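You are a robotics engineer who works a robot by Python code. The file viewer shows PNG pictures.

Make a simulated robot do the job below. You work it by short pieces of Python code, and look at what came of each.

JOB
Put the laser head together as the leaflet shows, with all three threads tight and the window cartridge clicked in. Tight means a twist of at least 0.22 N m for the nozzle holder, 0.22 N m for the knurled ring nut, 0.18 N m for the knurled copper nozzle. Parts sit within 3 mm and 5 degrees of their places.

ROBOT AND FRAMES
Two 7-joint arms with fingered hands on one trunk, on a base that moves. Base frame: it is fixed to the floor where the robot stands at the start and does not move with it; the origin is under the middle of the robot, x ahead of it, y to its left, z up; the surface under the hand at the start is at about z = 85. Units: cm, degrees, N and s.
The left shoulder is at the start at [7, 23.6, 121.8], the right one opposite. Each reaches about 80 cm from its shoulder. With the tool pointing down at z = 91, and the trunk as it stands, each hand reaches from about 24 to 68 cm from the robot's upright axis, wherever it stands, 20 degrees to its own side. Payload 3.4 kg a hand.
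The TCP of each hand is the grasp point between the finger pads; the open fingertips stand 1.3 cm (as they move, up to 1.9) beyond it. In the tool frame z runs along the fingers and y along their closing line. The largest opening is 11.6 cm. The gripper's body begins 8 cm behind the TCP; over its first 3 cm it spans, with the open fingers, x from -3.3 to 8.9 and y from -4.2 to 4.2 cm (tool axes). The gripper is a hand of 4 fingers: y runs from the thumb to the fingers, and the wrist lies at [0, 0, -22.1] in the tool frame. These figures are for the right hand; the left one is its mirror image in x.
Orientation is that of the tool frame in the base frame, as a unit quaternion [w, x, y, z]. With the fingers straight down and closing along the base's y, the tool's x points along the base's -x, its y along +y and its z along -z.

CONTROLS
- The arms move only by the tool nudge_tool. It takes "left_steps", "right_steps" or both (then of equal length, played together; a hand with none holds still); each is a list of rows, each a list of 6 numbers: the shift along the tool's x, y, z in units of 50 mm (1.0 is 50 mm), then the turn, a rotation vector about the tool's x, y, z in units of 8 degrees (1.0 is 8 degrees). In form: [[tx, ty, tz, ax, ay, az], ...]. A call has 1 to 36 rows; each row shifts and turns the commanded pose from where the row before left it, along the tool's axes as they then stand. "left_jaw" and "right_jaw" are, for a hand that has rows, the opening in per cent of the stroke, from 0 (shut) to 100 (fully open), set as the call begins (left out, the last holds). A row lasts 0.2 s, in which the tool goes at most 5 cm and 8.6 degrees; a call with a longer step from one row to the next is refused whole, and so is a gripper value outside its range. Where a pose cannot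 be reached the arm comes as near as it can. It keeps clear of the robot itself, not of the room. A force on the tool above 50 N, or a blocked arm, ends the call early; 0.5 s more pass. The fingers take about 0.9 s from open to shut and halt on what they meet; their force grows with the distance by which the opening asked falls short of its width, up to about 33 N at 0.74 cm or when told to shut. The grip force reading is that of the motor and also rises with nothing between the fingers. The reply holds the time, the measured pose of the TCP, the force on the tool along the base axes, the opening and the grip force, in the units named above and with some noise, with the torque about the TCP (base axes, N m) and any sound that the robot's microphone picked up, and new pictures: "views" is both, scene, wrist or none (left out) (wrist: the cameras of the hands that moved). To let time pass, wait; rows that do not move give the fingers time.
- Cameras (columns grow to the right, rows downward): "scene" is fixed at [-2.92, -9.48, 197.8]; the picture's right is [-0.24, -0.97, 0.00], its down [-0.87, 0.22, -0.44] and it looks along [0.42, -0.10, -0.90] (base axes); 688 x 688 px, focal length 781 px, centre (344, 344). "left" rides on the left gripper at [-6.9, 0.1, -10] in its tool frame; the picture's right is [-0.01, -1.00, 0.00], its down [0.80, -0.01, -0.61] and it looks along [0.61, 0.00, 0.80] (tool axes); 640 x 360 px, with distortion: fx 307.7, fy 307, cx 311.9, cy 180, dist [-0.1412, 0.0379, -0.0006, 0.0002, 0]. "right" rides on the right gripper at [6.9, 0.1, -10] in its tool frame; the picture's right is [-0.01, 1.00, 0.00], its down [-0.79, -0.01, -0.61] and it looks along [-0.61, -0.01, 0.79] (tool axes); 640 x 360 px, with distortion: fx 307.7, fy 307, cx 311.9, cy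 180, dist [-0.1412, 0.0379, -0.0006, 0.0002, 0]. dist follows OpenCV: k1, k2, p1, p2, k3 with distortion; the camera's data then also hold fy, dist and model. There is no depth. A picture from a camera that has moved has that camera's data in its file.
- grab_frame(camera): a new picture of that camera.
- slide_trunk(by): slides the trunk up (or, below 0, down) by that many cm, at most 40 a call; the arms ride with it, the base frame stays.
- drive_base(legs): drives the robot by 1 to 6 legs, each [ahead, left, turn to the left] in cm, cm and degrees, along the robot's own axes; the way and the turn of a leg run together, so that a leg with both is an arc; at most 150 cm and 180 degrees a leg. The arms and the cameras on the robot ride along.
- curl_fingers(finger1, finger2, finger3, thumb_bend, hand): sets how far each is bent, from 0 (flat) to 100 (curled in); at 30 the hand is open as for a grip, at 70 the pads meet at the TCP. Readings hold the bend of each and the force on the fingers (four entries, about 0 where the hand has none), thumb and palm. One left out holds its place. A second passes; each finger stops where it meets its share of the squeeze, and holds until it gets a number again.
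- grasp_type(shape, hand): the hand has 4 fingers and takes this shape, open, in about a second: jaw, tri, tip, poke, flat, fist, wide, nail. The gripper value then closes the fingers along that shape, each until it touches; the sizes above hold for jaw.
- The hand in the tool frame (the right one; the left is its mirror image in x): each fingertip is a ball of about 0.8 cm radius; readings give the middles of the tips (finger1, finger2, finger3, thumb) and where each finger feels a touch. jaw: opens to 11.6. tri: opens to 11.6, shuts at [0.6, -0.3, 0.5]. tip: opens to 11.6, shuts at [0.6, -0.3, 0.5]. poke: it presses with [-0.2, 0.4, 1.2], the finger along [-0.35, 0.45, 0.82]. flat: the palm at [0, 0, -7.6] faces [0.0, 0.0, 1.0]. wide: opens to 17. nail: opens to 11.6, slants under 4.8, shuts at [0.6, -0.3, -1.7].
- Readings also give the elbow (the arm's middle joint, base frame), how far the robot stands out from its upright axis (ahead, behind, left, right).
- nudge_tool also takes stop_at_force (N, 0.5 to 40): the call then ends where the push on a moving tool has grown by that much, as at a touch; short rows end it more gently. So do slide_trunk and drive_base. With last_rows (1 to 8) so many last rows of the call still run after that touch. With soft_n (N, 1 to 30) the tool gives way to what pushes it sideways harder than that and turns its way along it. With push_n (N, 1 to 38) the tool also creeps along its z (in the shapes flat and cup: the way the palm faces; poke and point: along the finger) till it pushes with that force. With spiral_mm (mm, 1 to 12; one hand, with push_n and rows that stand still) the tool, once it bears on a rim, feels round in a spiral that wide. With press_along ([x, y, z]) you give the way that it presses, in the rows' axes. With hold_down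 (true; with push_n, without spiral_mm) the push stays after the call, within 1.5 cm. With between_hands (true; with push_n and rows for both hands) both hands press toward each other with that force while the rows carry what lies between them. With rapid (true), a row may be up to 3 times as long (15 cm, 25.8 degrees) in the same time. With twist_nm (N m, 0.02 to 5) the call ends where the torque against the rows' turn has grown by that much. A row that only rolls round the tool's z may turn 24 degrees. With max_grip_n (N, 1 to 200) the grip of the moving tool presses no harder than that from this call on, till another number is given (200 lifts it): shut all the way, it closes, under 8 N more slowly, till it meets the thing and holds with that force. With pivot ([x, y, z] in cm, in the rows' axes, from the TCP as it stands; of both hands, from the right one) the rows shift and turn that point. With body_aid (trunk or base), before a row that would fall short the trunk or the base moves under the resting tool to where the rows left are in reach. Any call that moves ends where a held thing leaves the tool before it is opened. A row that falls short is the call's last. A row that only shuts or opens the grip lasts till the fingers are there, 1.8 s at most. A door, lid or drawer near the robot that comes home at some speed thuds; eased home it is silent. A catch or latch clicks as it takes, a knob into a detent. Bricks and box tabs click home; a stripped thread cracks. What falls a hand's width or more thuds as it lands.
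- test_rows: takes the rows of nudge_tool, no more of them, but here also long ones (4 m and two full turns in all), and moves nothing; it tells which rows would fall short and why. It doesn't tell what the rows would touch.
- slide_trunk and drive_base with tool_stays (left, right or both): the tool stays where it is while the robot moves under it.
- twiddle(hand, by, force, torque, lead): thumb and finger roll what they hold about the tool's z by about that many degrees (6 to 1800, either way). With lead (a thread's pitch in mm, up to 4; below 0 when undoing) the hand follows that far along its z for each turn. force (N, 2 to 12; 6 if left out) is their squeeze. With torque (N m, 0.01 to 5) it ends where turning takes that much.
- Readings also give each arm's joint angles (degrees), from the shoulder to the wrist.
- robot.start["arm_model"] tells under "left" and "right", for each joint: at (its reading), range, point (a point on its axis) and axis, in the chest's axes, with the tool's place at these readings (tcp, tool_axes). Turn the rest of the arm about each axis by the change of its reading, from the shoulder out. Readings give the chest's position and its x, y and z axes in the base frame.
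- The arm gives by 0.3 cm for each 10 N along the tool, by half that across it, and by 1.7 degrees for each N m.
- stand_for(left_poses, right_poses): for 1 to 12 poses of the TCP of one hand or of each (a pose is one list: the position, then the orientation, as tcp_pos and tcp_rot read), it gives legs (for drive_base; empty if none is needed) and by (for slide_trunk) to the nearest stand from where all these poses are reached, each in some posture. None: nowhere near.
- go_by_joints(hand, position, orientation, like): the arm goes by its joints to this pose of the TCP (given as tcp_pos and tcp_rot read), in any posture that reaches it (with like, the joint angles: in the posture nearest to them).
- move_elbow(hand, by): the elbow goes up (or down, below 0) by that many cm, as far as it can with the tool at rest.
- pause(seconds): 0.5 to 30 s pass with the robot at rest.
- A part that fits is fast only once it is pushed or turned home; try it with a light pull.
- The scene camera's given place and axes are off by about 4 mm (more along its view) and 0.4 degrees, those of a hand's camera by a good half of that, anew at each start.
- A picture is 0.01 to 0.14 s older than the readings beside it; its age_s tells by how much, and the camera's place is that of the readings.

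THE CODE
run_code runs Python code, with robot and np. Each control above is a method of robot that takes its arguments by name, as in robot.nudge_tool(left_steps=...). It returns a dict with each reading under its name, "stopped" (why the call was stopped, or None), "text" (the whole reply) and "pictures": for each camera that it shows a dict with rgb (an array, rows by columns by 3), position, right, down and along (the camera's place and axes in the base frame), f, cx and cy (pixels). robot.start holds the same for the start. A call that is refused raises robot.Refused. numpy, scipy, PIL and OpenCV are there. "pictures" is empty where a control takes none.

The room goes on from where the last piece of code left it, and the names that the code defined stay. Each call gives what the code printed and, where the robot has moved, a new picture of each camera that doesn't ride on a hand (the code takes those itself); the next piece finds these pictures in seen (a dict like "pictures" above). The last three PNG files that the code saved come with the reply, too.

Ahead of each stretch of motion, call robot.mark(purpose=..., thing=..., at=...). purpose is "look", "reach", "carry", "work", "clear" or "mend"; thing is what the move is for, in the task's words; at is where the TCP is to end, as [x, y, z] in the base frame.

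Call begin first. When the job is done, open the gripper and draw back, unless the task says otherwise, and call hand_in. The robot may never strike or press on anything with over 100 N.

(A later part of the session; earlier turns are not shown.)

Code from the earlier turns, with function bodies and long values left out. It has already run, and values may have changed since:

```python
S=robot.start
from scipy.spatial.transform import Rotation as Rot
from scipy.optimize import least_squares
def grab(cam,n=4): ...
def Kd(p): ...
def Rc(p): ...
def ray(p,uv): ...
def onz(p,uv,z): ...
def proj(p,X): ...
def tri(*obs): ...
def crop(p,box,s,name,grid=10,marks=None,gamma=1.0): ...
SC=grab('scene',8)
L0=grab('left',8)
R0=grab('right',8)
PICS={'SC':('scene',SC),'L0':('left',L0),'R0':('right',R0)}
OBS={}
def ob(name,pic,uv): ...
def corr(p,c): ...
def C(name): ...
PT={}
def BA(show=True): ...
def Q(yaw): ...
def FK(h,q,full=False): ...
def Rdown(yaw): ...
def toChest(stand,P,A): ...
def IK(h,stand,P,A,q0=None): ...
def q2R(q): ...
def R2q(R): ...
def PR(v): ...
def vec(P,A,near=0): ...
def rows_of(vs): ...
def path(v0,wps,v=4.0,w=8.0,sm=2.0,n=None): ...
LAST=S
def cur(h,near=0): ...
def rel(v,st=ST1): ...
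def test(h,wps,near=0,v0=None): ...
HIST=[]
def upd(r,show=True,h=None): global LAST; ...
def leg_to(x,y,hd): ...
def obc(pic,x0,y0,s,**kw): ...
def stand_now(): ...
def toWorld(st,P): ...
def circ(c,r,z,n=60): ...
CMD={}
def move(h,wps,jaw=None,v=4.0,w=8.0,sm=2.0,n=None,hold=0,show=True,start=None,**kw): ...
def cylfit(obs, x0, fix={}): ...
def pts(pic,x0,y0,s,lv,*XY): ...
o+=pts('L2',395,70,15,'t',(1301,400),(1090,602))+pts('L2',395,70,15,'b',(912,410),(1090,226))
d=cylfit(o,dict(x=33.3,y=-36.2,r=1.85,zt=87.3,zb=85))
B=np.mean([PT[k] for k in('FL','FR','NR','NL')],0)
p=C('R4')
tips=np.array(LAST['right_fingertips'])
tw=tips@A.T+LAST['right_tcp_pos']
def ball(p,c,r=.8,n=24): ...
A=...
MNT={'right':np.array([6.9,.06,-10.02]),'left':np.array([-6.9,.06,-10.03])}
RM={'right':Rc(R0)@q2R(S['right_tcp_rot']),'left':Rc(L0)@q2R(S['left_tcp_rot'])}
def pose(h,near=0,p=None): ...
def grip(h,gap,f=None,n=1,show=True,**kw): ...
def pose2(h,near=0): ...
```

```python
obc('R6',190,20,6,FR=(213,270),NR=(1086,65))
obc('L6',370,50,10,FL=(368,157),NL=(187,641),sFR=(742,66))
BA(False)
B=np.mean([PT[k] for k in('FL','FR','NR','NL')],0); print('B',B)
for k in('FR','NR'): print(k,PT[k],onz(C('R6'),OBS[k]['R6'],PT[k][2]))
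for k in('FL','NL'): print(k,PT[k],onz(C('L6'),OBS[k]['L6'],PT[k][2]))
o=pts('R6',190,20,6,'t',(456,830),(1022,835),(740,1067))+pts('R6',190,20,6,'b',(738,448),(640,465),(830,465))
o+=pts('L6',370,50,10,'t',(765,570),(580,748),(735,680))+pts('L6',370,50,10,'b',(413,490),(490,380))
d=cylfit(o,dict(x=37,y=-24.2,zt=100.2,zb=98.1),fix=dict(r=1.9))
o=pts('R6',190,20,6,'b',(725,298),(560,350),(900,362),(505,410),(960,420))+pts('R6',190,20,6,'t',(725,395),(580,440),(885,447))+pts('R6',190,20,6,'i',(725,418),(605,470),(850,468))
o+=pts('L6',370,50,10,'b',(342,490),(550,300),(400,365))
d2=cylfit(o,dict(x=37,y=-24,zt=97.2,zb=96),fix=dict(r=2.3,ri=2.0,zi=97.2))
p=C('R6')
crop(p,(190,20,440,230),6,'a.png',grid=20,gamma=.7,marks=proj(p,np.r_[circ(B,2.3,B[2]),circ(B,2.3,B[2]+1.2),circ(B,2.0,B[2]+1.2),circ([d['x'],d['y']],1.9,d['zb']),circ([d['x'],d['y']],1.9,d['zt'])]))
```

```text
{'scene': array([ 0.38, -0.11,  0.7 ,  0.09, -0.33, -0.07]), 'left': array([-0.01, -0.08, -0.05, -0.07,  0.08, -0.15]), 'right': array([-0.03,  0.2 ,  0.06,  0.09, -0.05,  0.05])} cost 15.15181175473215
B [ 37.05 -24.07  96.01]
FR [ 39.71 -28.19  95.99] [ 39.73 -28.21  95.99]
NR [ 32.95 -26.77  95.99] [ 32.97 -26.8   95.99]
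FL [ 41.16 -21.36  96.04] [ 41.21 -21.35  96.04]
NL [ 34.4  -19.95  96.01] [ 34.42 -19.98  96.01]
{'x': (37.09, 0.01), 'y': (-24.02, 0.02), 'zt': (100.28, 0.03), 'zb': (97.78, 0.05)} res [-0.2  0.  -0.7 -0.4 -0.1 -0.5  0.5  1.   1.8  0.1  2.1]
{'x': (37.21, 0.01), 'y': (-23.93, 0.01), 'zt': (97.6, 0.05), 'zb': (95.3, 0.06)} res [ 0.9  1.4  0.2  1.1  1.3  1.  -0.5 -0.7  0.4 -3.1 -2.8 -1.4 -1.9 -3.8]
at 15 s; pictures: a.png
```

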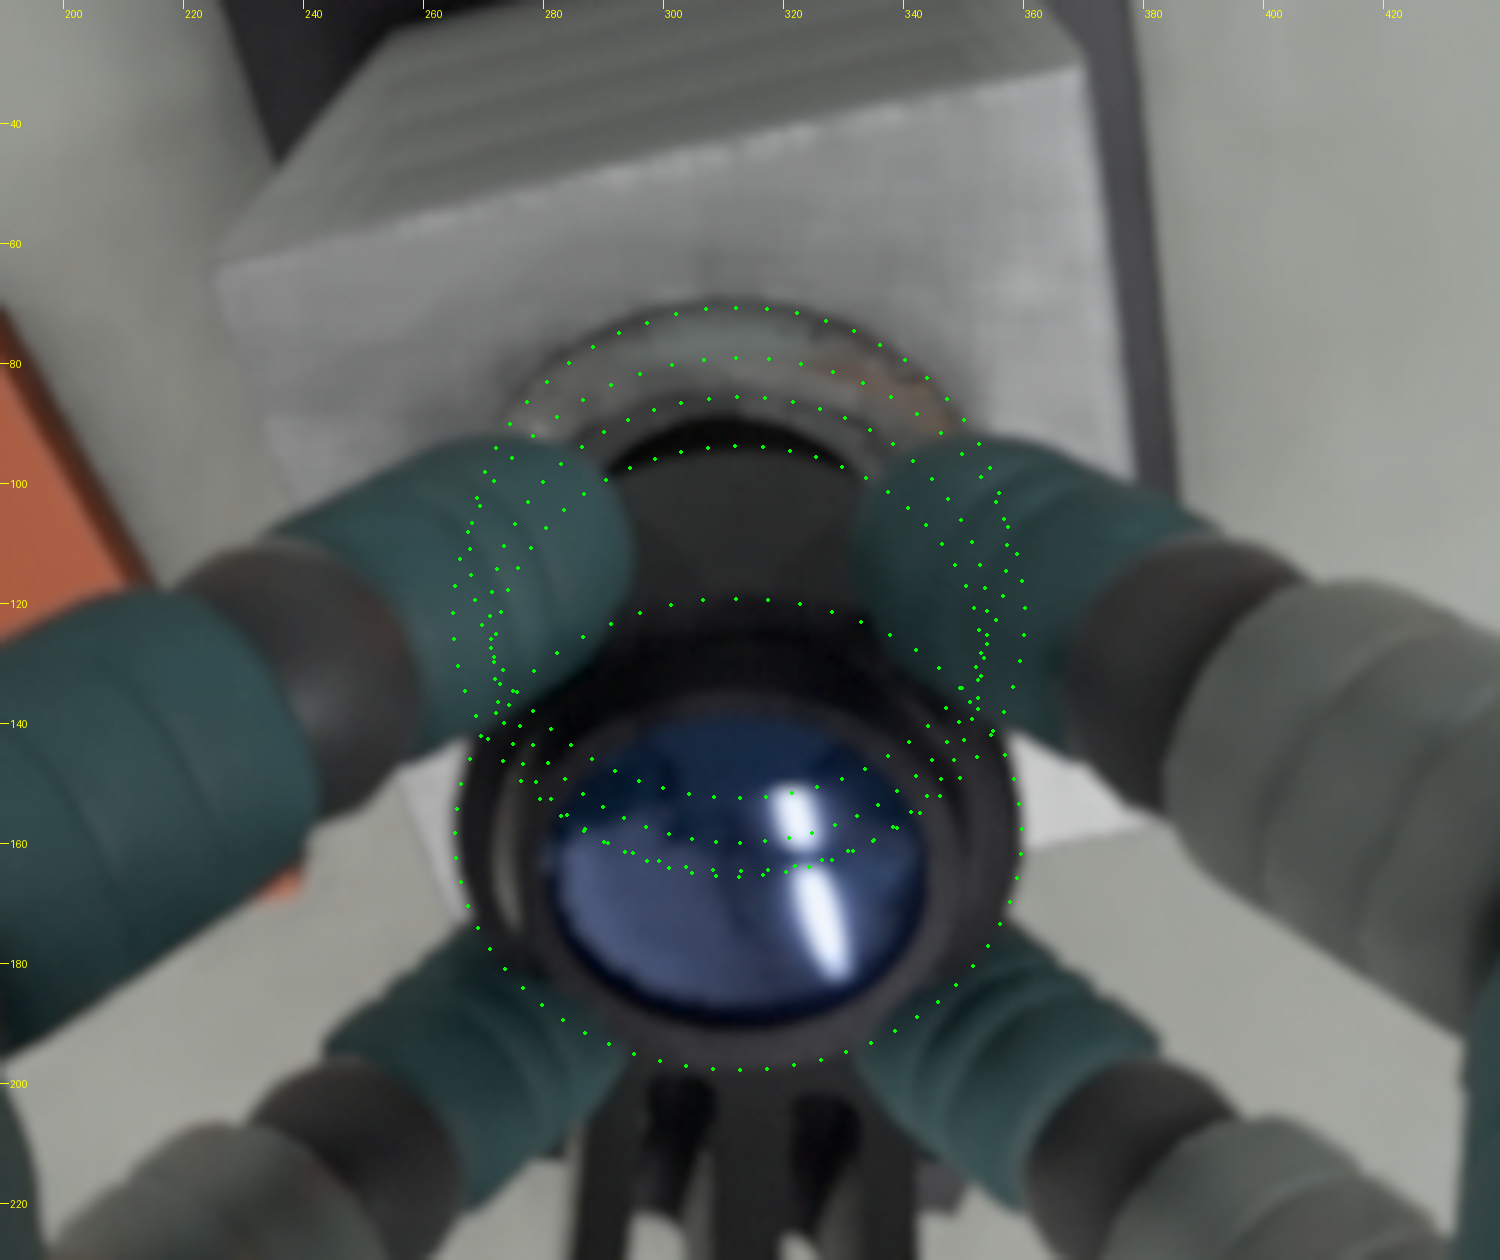

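```python
robot.mark(purpose='carry',thing='lens',at=[37.05,-24.07,98.4])
r=move('right',[[37.11,-23.95,99.8,66],[37.11,-23.95,98.15,66]],v=0.35,sm=1,stop_at_force=4)
print('true',pose('right',66))
PICS['R7']=('right',grab('right',6));PICS['L7']=('left',grab('left',6))
crop(PICS['R7'][1],(190,20,440,230),5,'a.png',grid=20,gamma=.7)
crop(PICS['L7'][1],(370,50,490,170),8,'b.png',grid=20,gamma=.7)
```

```text
clock: 17.1
right_tcp_pos: [37.06, -24.09, 99.21]
right_tcp_rot: [0.001, -0.544, 0.839, 0.001]
right_ft_force: [-1.2, -1.1, -1.3]
right_moment: [-0.04, 0.03, 0.0]
right_finger_gap: 1.91
right_grip_force: 10.3
right_shape: jaw
right_bend: [66.0, 65.0, 64.0, 64.0]
right_finger forces: [10.1, 10.0, 10.8, 0.0, 9.5, 0.0]
right_fingertips: [[1.92, 1.42, 0.34], [-1.95, 1.6, 0.41], [-1.91, -1.62, 0.45], [1.92, -1.52, 0.24]]
right_touch: [[1.48, 1.17, 0.38], [-1.34, 1.28, 0.42], [-1.41, -1.3, 0.48], [1.36, -1.1, 0.25]]
right_joint angles: [75.1, 51.3, -75.4, 124.8, -96.2, 97.6, 96.0]
right_elbow: [24.52, -51.81, 117.76]
right joints allow a turn about the tool's z of: [80.0, -260.0]
robot x, y, heading: [-0.86, -8.45, 0.2]
stops so far: 1
stopped in row 7 (right hand): the force on the tool changed by as much as was asked; the commanded pose now lies on the row's line, as far along as the tool got
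rows 8 cmd [ 37.06 -24.09  99.21  65.92   0.16  -0.03] meas [ 37.06 -24.09  99.21  65.92   0.16  -0.03]
true [ 37.1  -24.06  99.24  65.88   0.16   0.03]
at 17 s; pictures: scene, a.png, b.png
```

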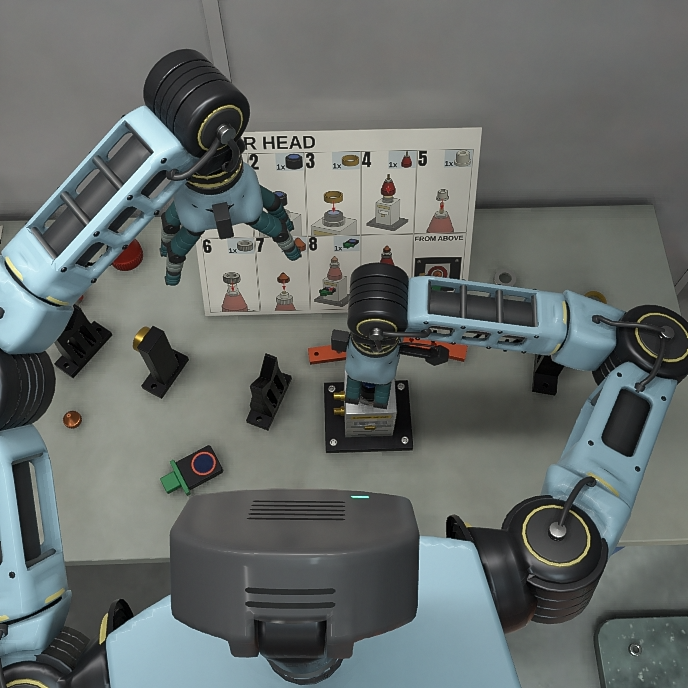

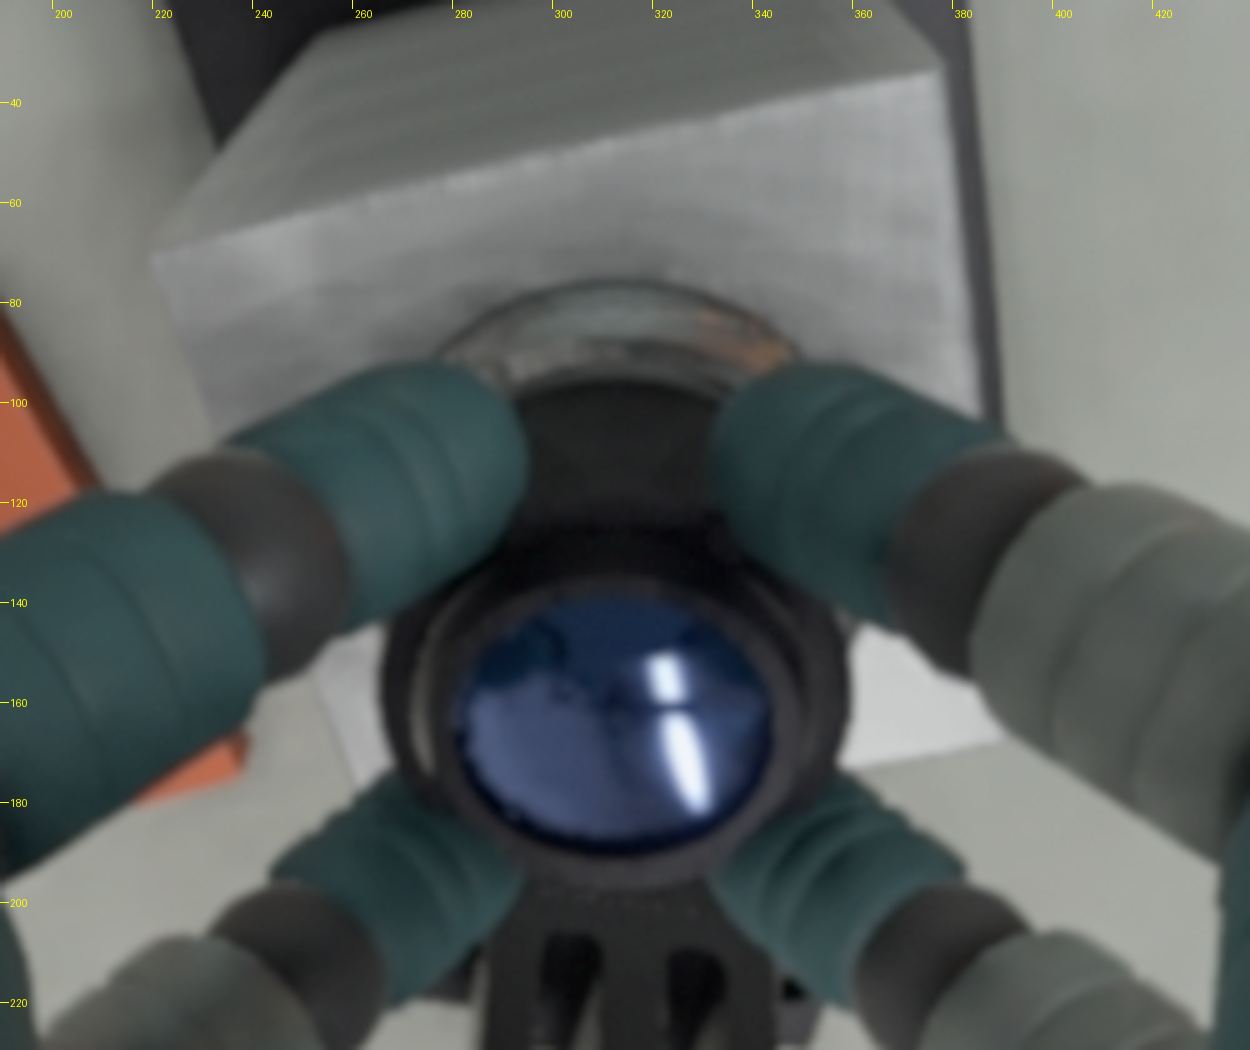

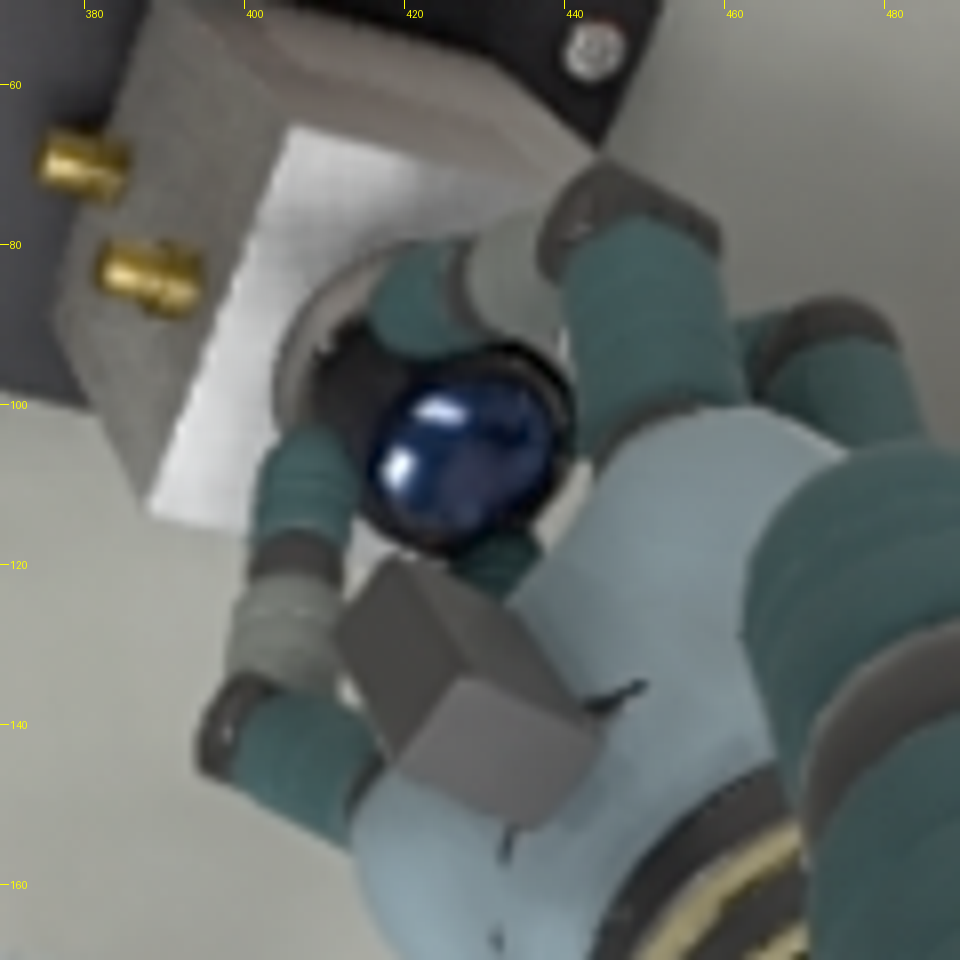

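```python
c=CMD['right'].copy(); c[4:]=0;c[3]=66; CMD['right']=c
r=move('right',[[c[0]-.03,c[1]-.03,98.15,66]],v=0.3,sm=0,hold=2,stop_at_force=6)
print('true',pose('right',66))
PICS['R8']=('right',grab('right',6));PICS['L8']=('left',grab('left',6))
crop(PICS['R8'][1],(190,20,440,230),5,'a.png',grid=20,gamma=.7)
crop(PICS['L8'][1],(370,50,490,170),8,'b.png',grid=20,gamma=.7)
```

```text
clock: 18.7
right_tcp_pos: [37.01, -23.98, 98.43]
right_tcp_rot: [0.001, -0.544, 0.839, 0.001]
right_ft_force: [-1.9, -1.0, -0.3]
right_moment: [0.02, 0.02, -0.01]
right_finger_gap: 1.91
right_grip_force: 10.4
right_shape: jaw
right_bend: [66.0, 65.0, 65.0, 64.0]
right_finger forces: [10.9, 10.2, 10.9, 0.1, 9.4, 0.0]
right_fingertips: [[1.86, 1.47, 0.29], [-1.95, 1.6, 0.41], [-1.91, -1.62, 0.45], [1.92, -1.52, 0.24]]
right_touch: [[1.42, 1.21, 0.2], [-1.46, 1.22, 0.42], [-1.35, -1.44, 0.46], [1.47, -1.05, 0.25]]
right_joint angles: [74.3, 51.4, -75.9, 124.7, -97.2, 96.9, 95.8]
right_elbow: [24.61, -51.87, 117.61]
right joints allow a turn about the tool's z of: [80.0, -260.0]
robot x, y, heading: [-0.86, -8.45, 0.3]
stops so far: 1
stopped in row 5 (right hand): the force on the tool changed by as much as was asked; the commanded pose now lies on the row's line, as far along as the tool got
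rows 6 cmd [ 37.01 -23.98  98.43  65.92   0.16  -0.03] meas [ 37.01 -23.98  98.43  65.92   0.16  -0.03]
true [ 37.16 -24.09  98.61  65.94   0.16  -0.09]
at 19 s; pictures: scene, a.png, b.png
```

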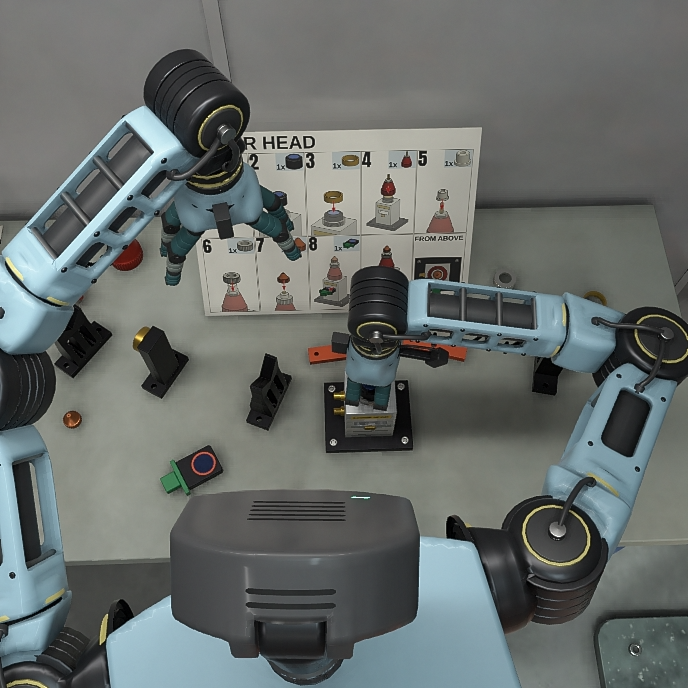

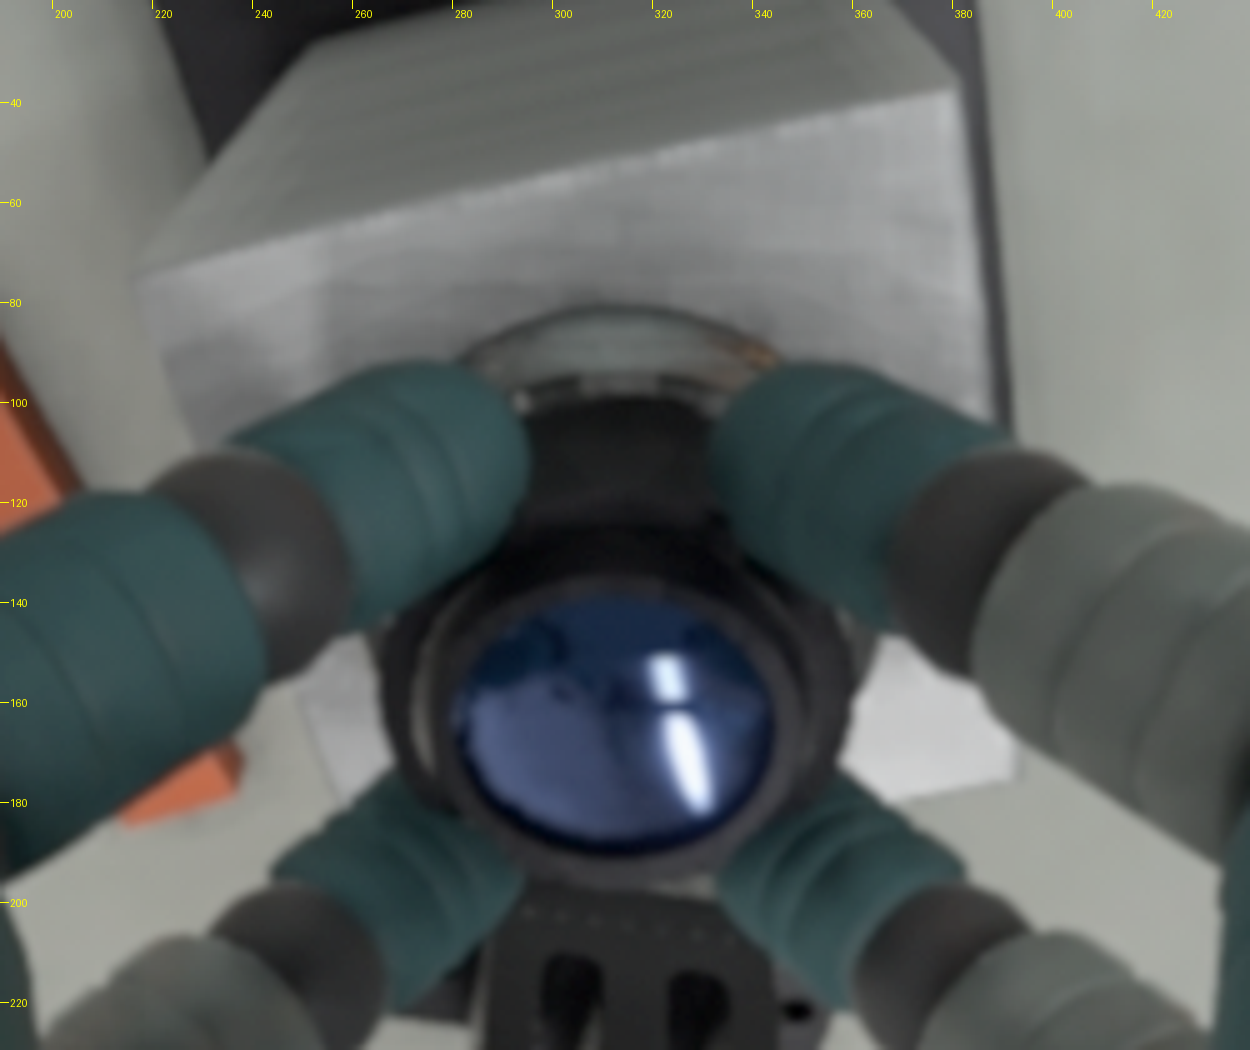

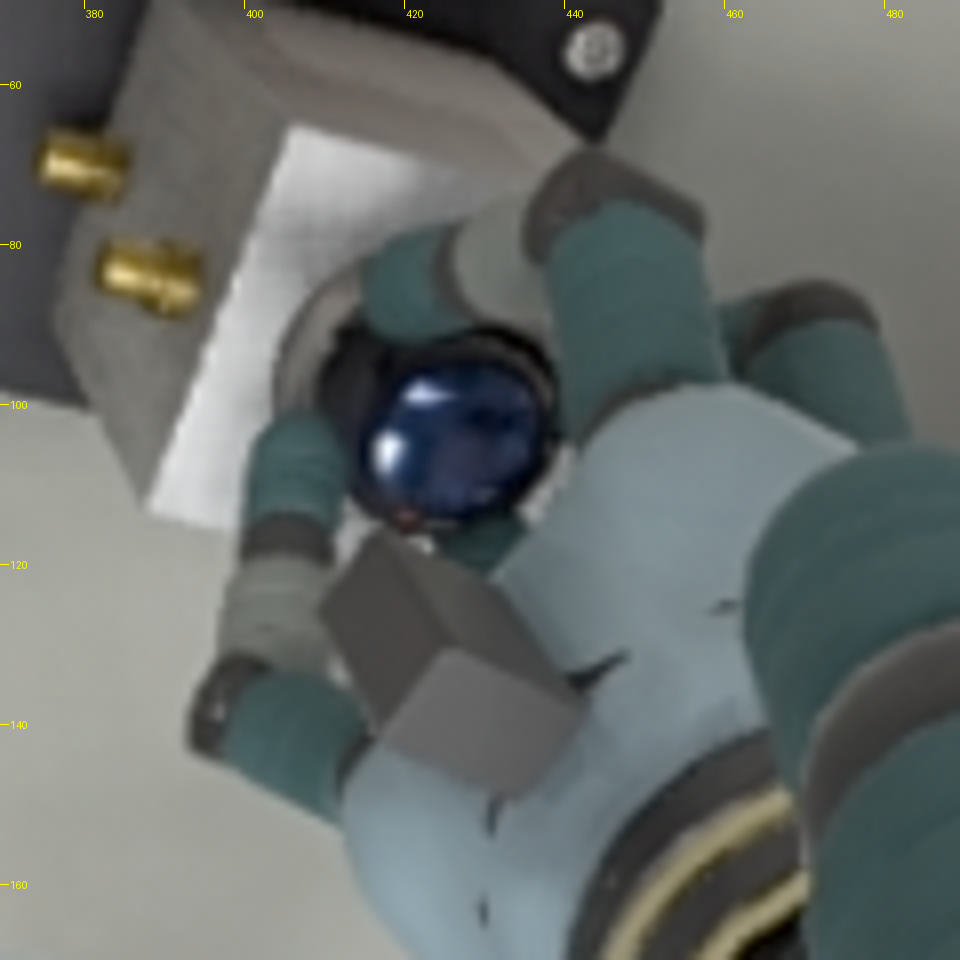

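```python
c=CMD['right'].copy(); c[4:]=0;c[3]=66; CMD['right']=c
robot.mark(purpose='clear',thing='lens',at=[37.0,-24.1,103])
r=grip('right',4.3,show=False); print(r['right_finger_gap'],r['right_ft_force'])
robot.mark(purpose='reach',thing='spacer ring',at=[46.9,-64.65,86.4])
r=move('right',[[c[0],c[1],103.5,66],[46.9,-64.65,103,72],[46.9,-64.65,92,72]],v=[2.5,4.5,3.5],sm=2.5)
print('true',pose('right',66))
PICS['R9']=('right',grab('right',6));PICS['L9']=('left',grab('left',6));PICS['S9']=('scene',grab('scene',6))
crop(PICS['R9'][1],(190,20,440,230),5,'a.png',grid=20,gamma=.7)
p=C('L9');crop(p,(385,60,465,130),12,'b.png',grid=20,gamma=.7,marks=proj(p,np.r_[circ(B,1.9,B[2]+2.1),circ(B,2.35,B[2])]))
p=C('S9');crop(p,(335,355,405,425),12,'c.png',grid=20,gamma=.7,marks=proj(p,np.r_[circ(B,1.9,B[2]+2.1),circ(B,2.35,B[2])]))
```

```text
4.39 [-0.2, 0.6, 0.7]
clock: 23.9
right_tcp_pos: [46.98, -64.74, 92.07]
right_tcp_rot: [-0.001, -0.587, 0.809, 0.0]
right_ft_force: [0.2, 0.4, -0.1]
right_moment: [0.04, 0.0, -0.02]
right_finger_gap: 4.35
right_grip_force: 0.1
right_shape: jaw
right_bend: [55.0, 55.0, 55.0, 55.0]
right_finger forces: [0.0, 0.0, 0.0, 0.1, 0.0, 0.1]
right_fingertips: [[1.89, 3.0, 0.58], [-1.88, 2.9, 0.4], [-1.89, -3.04, 0.45], [1.81, -2.99, 0.51]]
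right_joint angles: [65.4, 69.3, -69.4, 61.0, -96.2, 83.6, 8.6]
right_elbow: [17.31, -56.77, 118.24]
right joints allow a turn about the tool's z of: [160.0, -180.0]
robot x, y, heading: [-0.86, -8.45, 0.3]
stops so far: 1
rows 17 cmd [ 46.9  -64.65  92.    72.     0.     0.  ] meas [ 46.98 -64.74  92.07  71.93  -0.07   0.09]
true [ 46.97 -64.8   92.13  71.94   0.06   0.07]
at 24 s; pictures: scene, a.png, b.png, c.png
```

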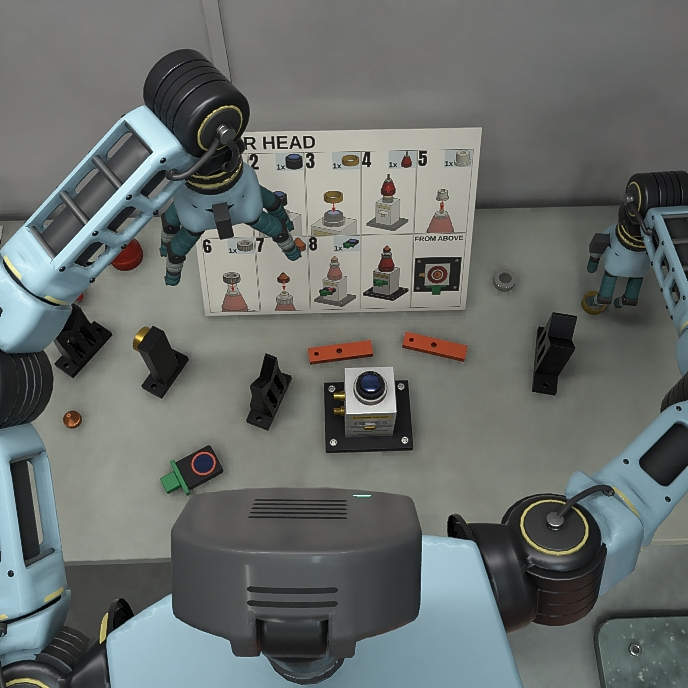

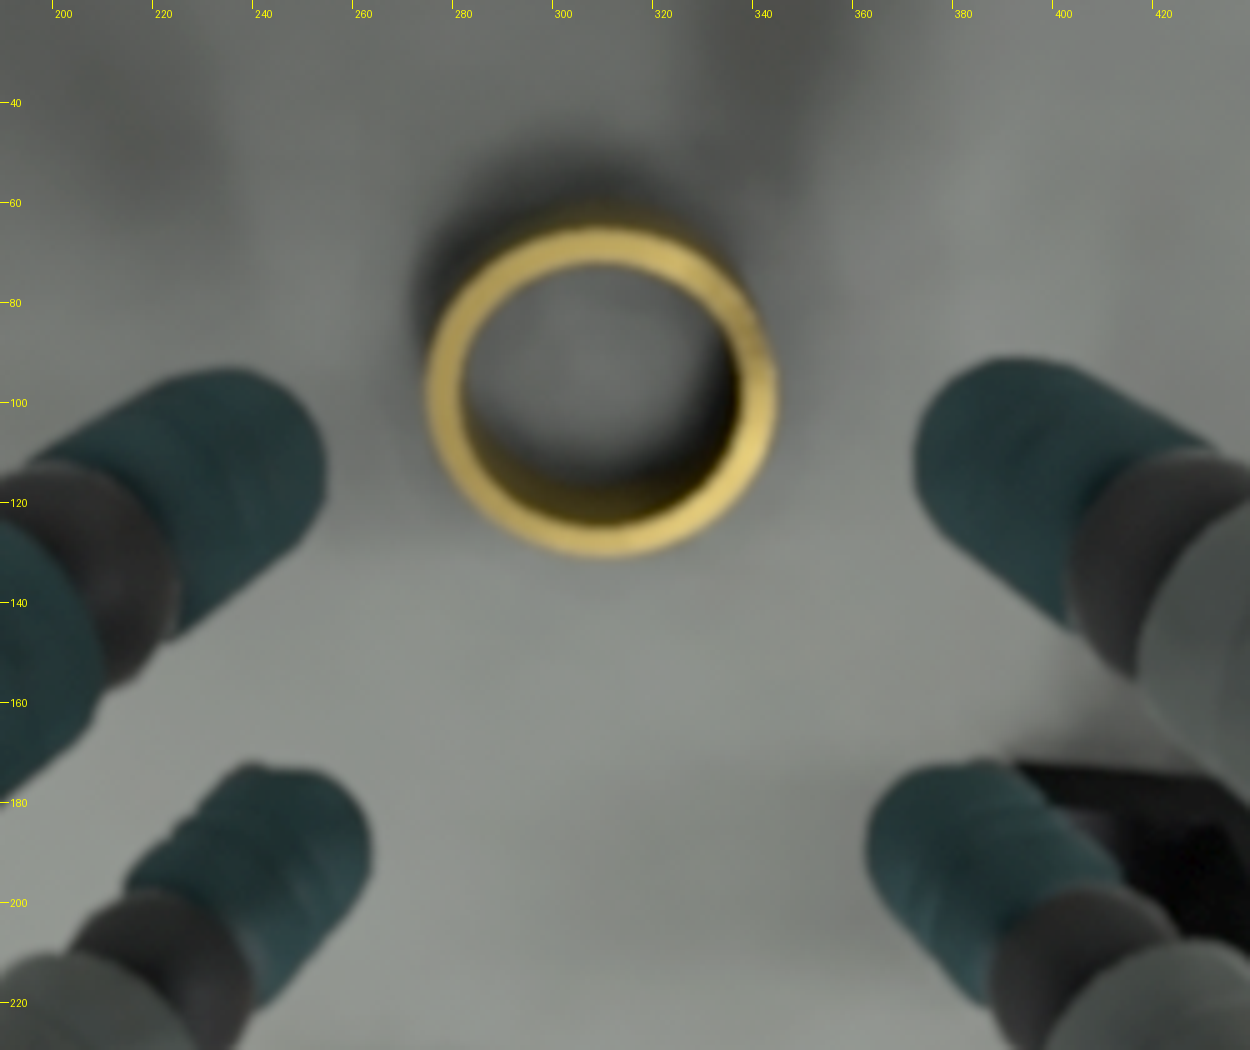

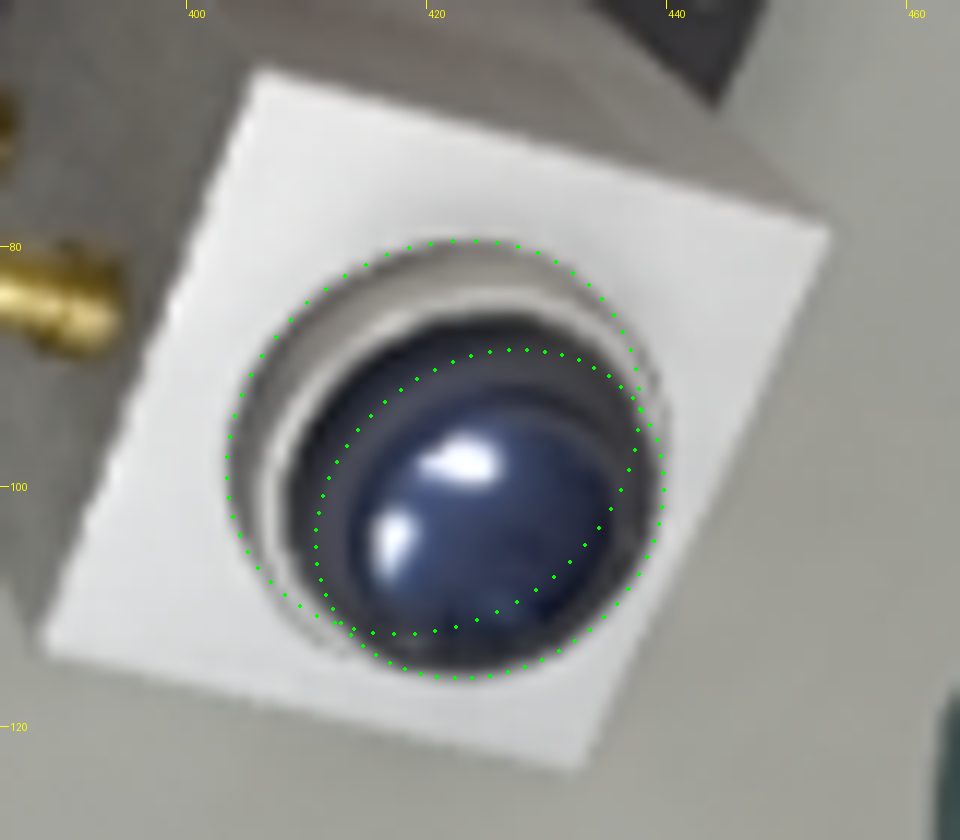

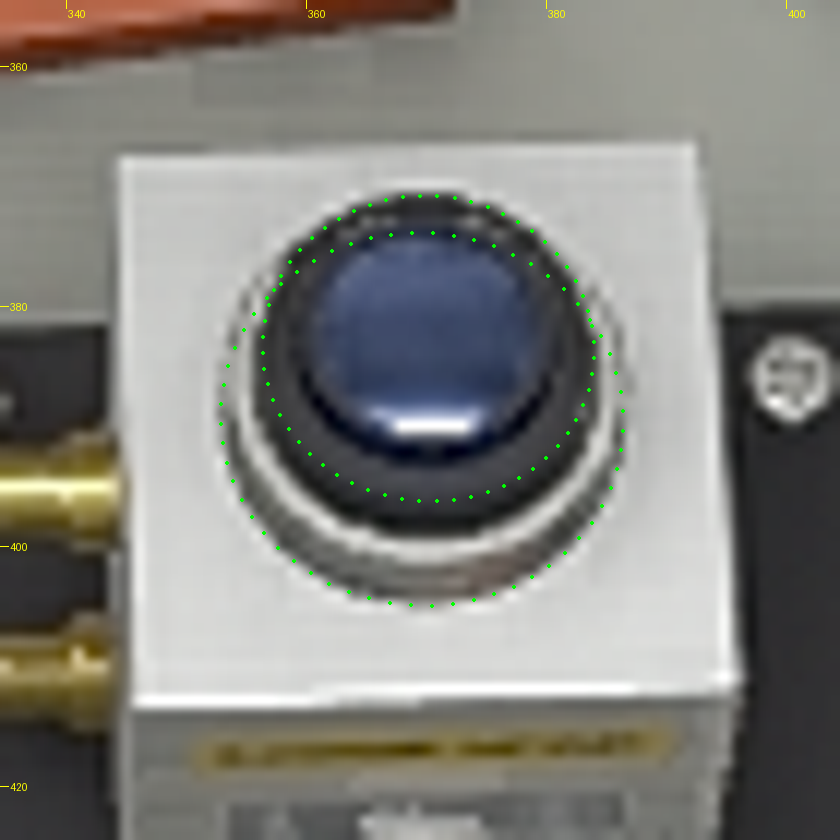

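```python
crop(SC,(575,285,612,320),25,'a.png',gamma=.7)
o=pts('R9',190,20,5,'t',(425,395),(779,395),(602,226),(603,558),(478,275),(727,275),(480,513),(725,513))+pts('R9',190,20,5,'i',(461,395),(741,395),(602,264),(602,526))
oo=[(a,b,c) for a,b,c in o]
for zt in(86.0,86.2,86.4):
    print(zt);d=cylfit(o,dict(x=46.9,y=-64.6,r=1.9,ri=1.5),fix=dict(zt=zt,zi=zt))
    print(proj(C('SC'),[d['x'],d['y'],zt]),proj(C('R2'),[d['x'],d['y'],zt]),proj(C('R0'),[d['x'],d['y'],zt]))
d=cylfit(o+pts('R9',190,20,5,'b',(602,200))+pts('R9',190,20,5,'j',(602,487)),dict(x=46.9,y=-64.6,zb=85,zj=85),fix=dict(zt=86.2,zi=86.2,r=1.9,ri=1.52,rj=1.52))
print(OBS['ring'])
```

```text
86.0
{'x': (47.11, 0.01), 'y': (-64.78, 0.01), 'r': (1.98, 0.01), 'ri': (1.56, 0.01)} res [-0.1 -0.   0.  -0.  -0.2  0.   0.1  0.2  0.2 -0.2  0.2 -0.2]
[[593.63 301.61]] [[246.12 101.27]] [[191.73  96.86]]
86.2
{'x': (47.08, 0.01), 'y': (-64.86, 0.01), 'r': (1.95, 0.01), 'ri': (1.54, 0.01)} res [-0.1 -0.   0.  -0.  -0.2  0.   0.1  0.2  0.2 -0.2  0.2 -0.2]
[[594.51 301.05]] [[245.36 101.63]] [[190.78  97.21]]
86.4
{'x': (47.05, 0.01), 'y': (-64.94, 0.01), 'r': (1.93, 0.01), 'ri': (1.52, 0.01)} res [-0.1 -0.   0.  -0.  -0.2  0.   0.1  0.2  0.2 -0.2  0.2 -0.2]
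[[595.39 300.5 ]] [[244.59 102.  ]] [[189.82  97.57]]
{'x': (47.08, 0.01), 'y': (-64.87, 0.01), 'zb': (85.05, 0.11), 'zj': (85.2, 0.07)} res [0.8 0.9 0.9 1.  0.6 0.9 1.  1.2 0.6 0.2 0.5 0.3 0.  0. ]
{'SC': (594, 301.3), 'R0': (192, 96.4), 'R2': (246.35714285714286, 101.5)}
at 24 s; pictures: a.png
```

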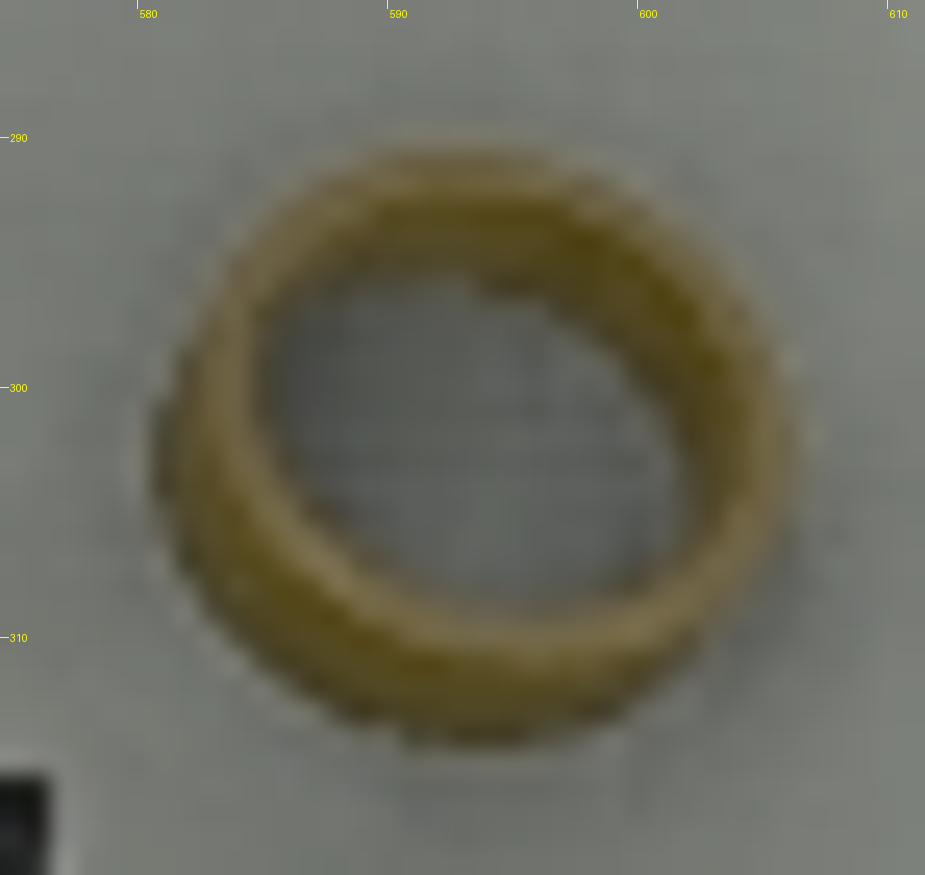

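```python
robot.mark(purpose='reach',thing='spacer ring',at=[47.06,-64.83,86.3])
r=move('right',[[47.02,-64.76,86.2,72]],v=0.5,sm=1,stop_at_force=3)
print('true',pose('right',66))
r=grip('right',0,10)
print('true',pose('right',66))
PICS['R10']=('right',grab('right',6))
crop(PICS['R10'][1],(200,70,420,230),6,'a.png',grid=20,gamma=.6)
```

```text
clock: 26.8
right_tcp_pos: [47.11, -64.96, 86.47]
right_tcp_rot: [-0.001, -0.587, 0.81, 0.0]
right_ft_force: [-0.7, 0.4, 2.4]
right_moment: [-0.04, -0.03, 0.01]
right_finger_gap: 4.35
right_grip_force: 0.1
right_shape: jaw
right_bend: [55.0, 55.0, 55.0, 55.0]
right_finger forces: [0.4, 0.0, 0.1, 0.1, 1.8, 0.0]
right_fingertips: [[1.89, 3.0, 0.58], [-1.88, 2.9, 0.4], [-1.89, -3.04, 0.45], [1.81, -2.92, 0.49]]
right_touch: [[1.84, 3.25, 1.37], -, -, [2.19, -3.16, 1.38]]
right_joint angles: [60.2, 64.6, -70.5, 53.7, -95.5, 76.3, 5.7]
right_elbow: [18.71, -55.4, 116.29]
right joints allow a turn about the tool's z of: [160.0, -170.0]
robot x, y, heading: [-0.86, -8.45, 0.3]
stops so far: 1
rows 13 cmd [ 47.02 -64.76  86.2   72.     0.     0.  ] meas [ 47.11 -64.96  86.47  71.86  -0.07   0.09]
true [ 47.26 -65.02  86.33  71.86   0.05   0.03]
clock: 27.6
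right_tcp_pos: [47.12, -64.96, 86.48]
right_tcp_rot: [0.0, -0.587, 0.81, -0.002]
right_ft_force: [1.3, -0.5, 3.5]
right_mean force: [0.0, -0.4, 3.06]
right_moment: [-0.09, -0.03, 0.02]
right_finger_gap: 2.78
right_grip_force: 0.2
right_shape: jaw
right_bend: [60.0, 60.0, 61.0, 61.0]
right_finger forces: [0.9, 0.1, 0.2, 0.1, 2.3, 0.1]
right_fingertips: [[1.86, 2.18, 0.48], [-1.94, 2.25, 0.43], [-1.85, -2.2, 0.4], [1.83, -2.09, 0.52]]
right_touch: [[1.78, 2.46, 1.32], -, -, [2.11, -2.29, 1.39]]
right_joint angles: [60.2, 64.6, -70.5, 53.7, -95.6, 76.3, 5.7]
right_elbow: [19.12, -55.46, 115.99]
right joints allow a turn about the tool's z of: [160.0, -170.0]
robot x, y, heading: [-0.86, -8.45, 0.3]
stops so far: 1
true [ 47.27 -65.01  86.35  71.89  -0.07  -0.02]
at 28 s; pictures: scene, a.png
```

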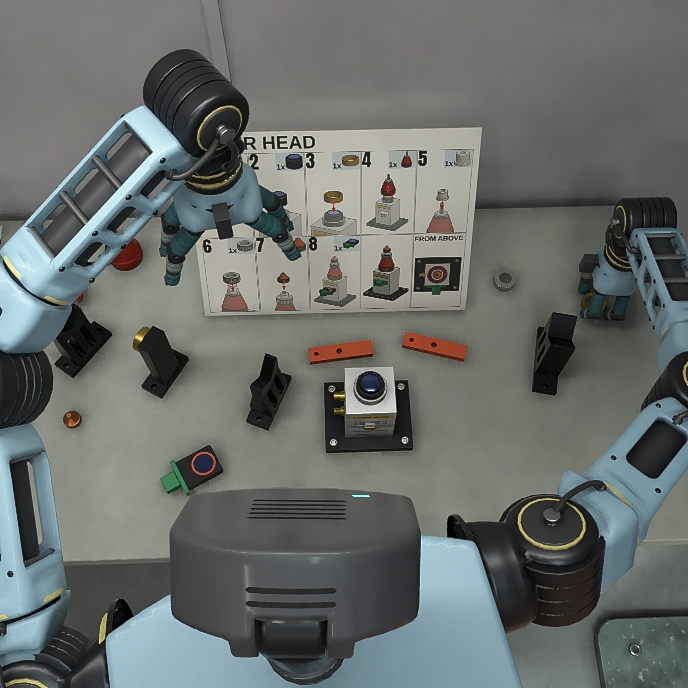

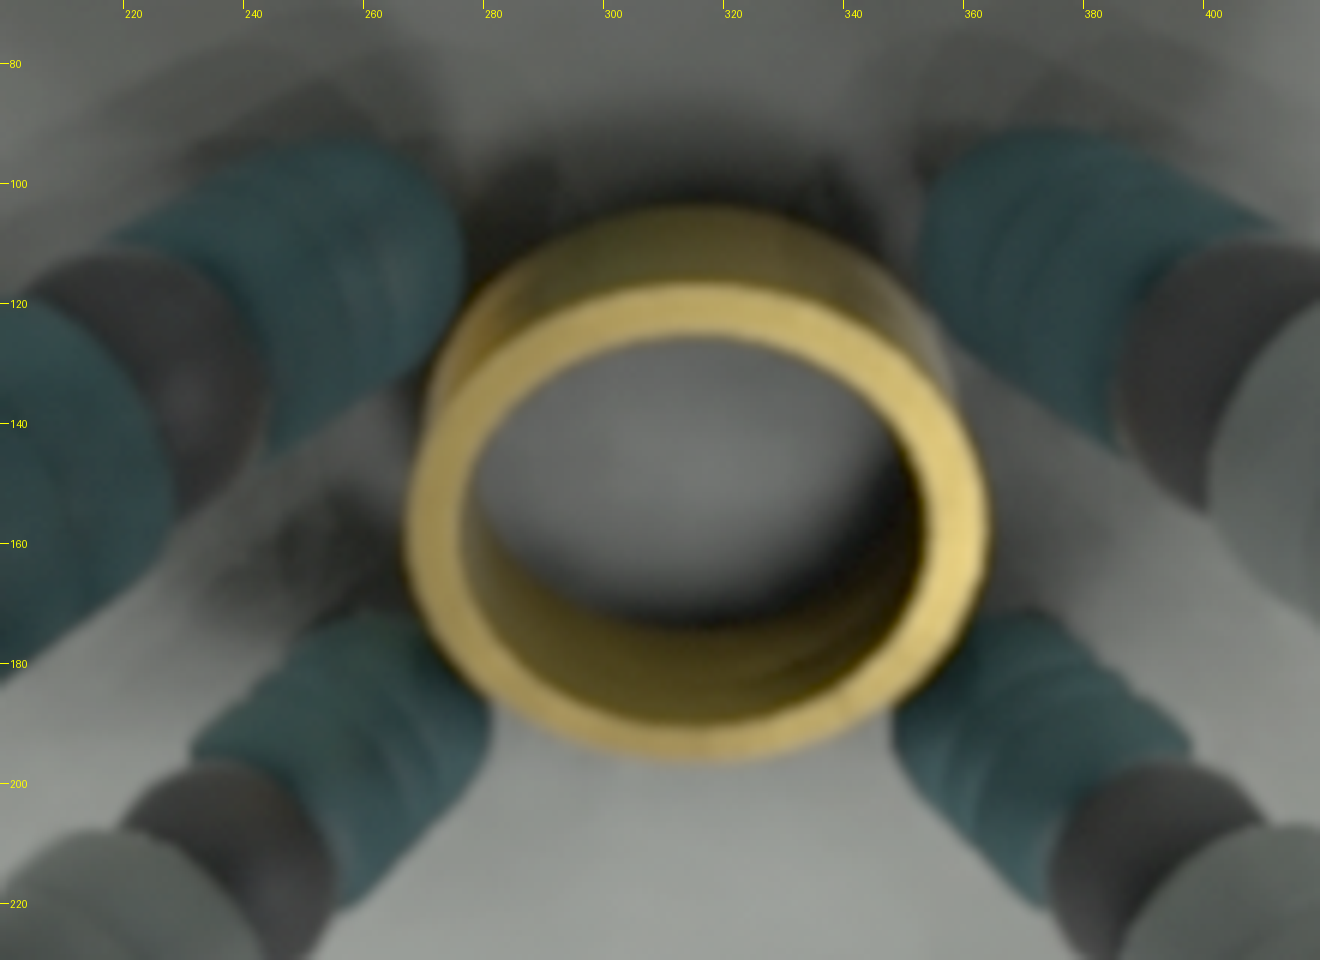

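```python
r=move('right',[[46.98,-64.72,86.37,72]],jaw=0,n=1,hold=4,max_grip_n=10)
print('true',pose('right',66))
PICS['R10']=('right',grab('right',6))
crop(PICS['R10'][1],(200,70,420,230),6,'a.png',grid=20,gamma=.6)
```

```text
clock: 28.7
right_tcp_pos: [47.17, -64.91, 86.37]
right_tcp_rot: [-0.001, -0.587, 0.81, 0.001]
right_ft_force: [-1.0, -0.3, -0.6]
right_mean force: [-0.12, 0.1, 0.32]
right_moment: [-0.01, -0.02, 0.03]
right_finger_gap: 1.77
right_grip_force: 10.1
right_shape: jaw
right_bend: [66.0, 65.0, 64.0, 65.0]
right_finger forces: [9.4, 8.4, 10.7, 0.1, 5.6, 0.0]
right_fingertips: [[1.93, 1.46, 0.38], [-1.89, 1.6, 0.47], [-1.91, -1.61, 0.37], [1.9, -1.22, 0.29]]
right_touch: [[1.41, 1.19, 0.37], [-1.54, 1.28, 0.39], [-1.51, -1.19, 0.4], [1.48, -1.0, 0.35]]
right_joint angles: [60.1, 64.9, -70.5, 54.2, -95.5, 76.4, 6.0]
right_elbow: [18.56, -55.84, 116.1]
right joints allow a turn about the tool's z of: [160.0, -170.0]
robot x, y, heading: [-0.86, -8.45, 0.2]
stops so far: 1
rows 5 cmd [ 46.98 -64.72  86.37  72.     0.     0.  ] meas [ 47.17 -64.91  86.37  71.86   0.03   0.16]
true [ 47.2  -64.97  86.35  71.88   0.05   0.06]
at 29 s; pictures: scene, a.png
```

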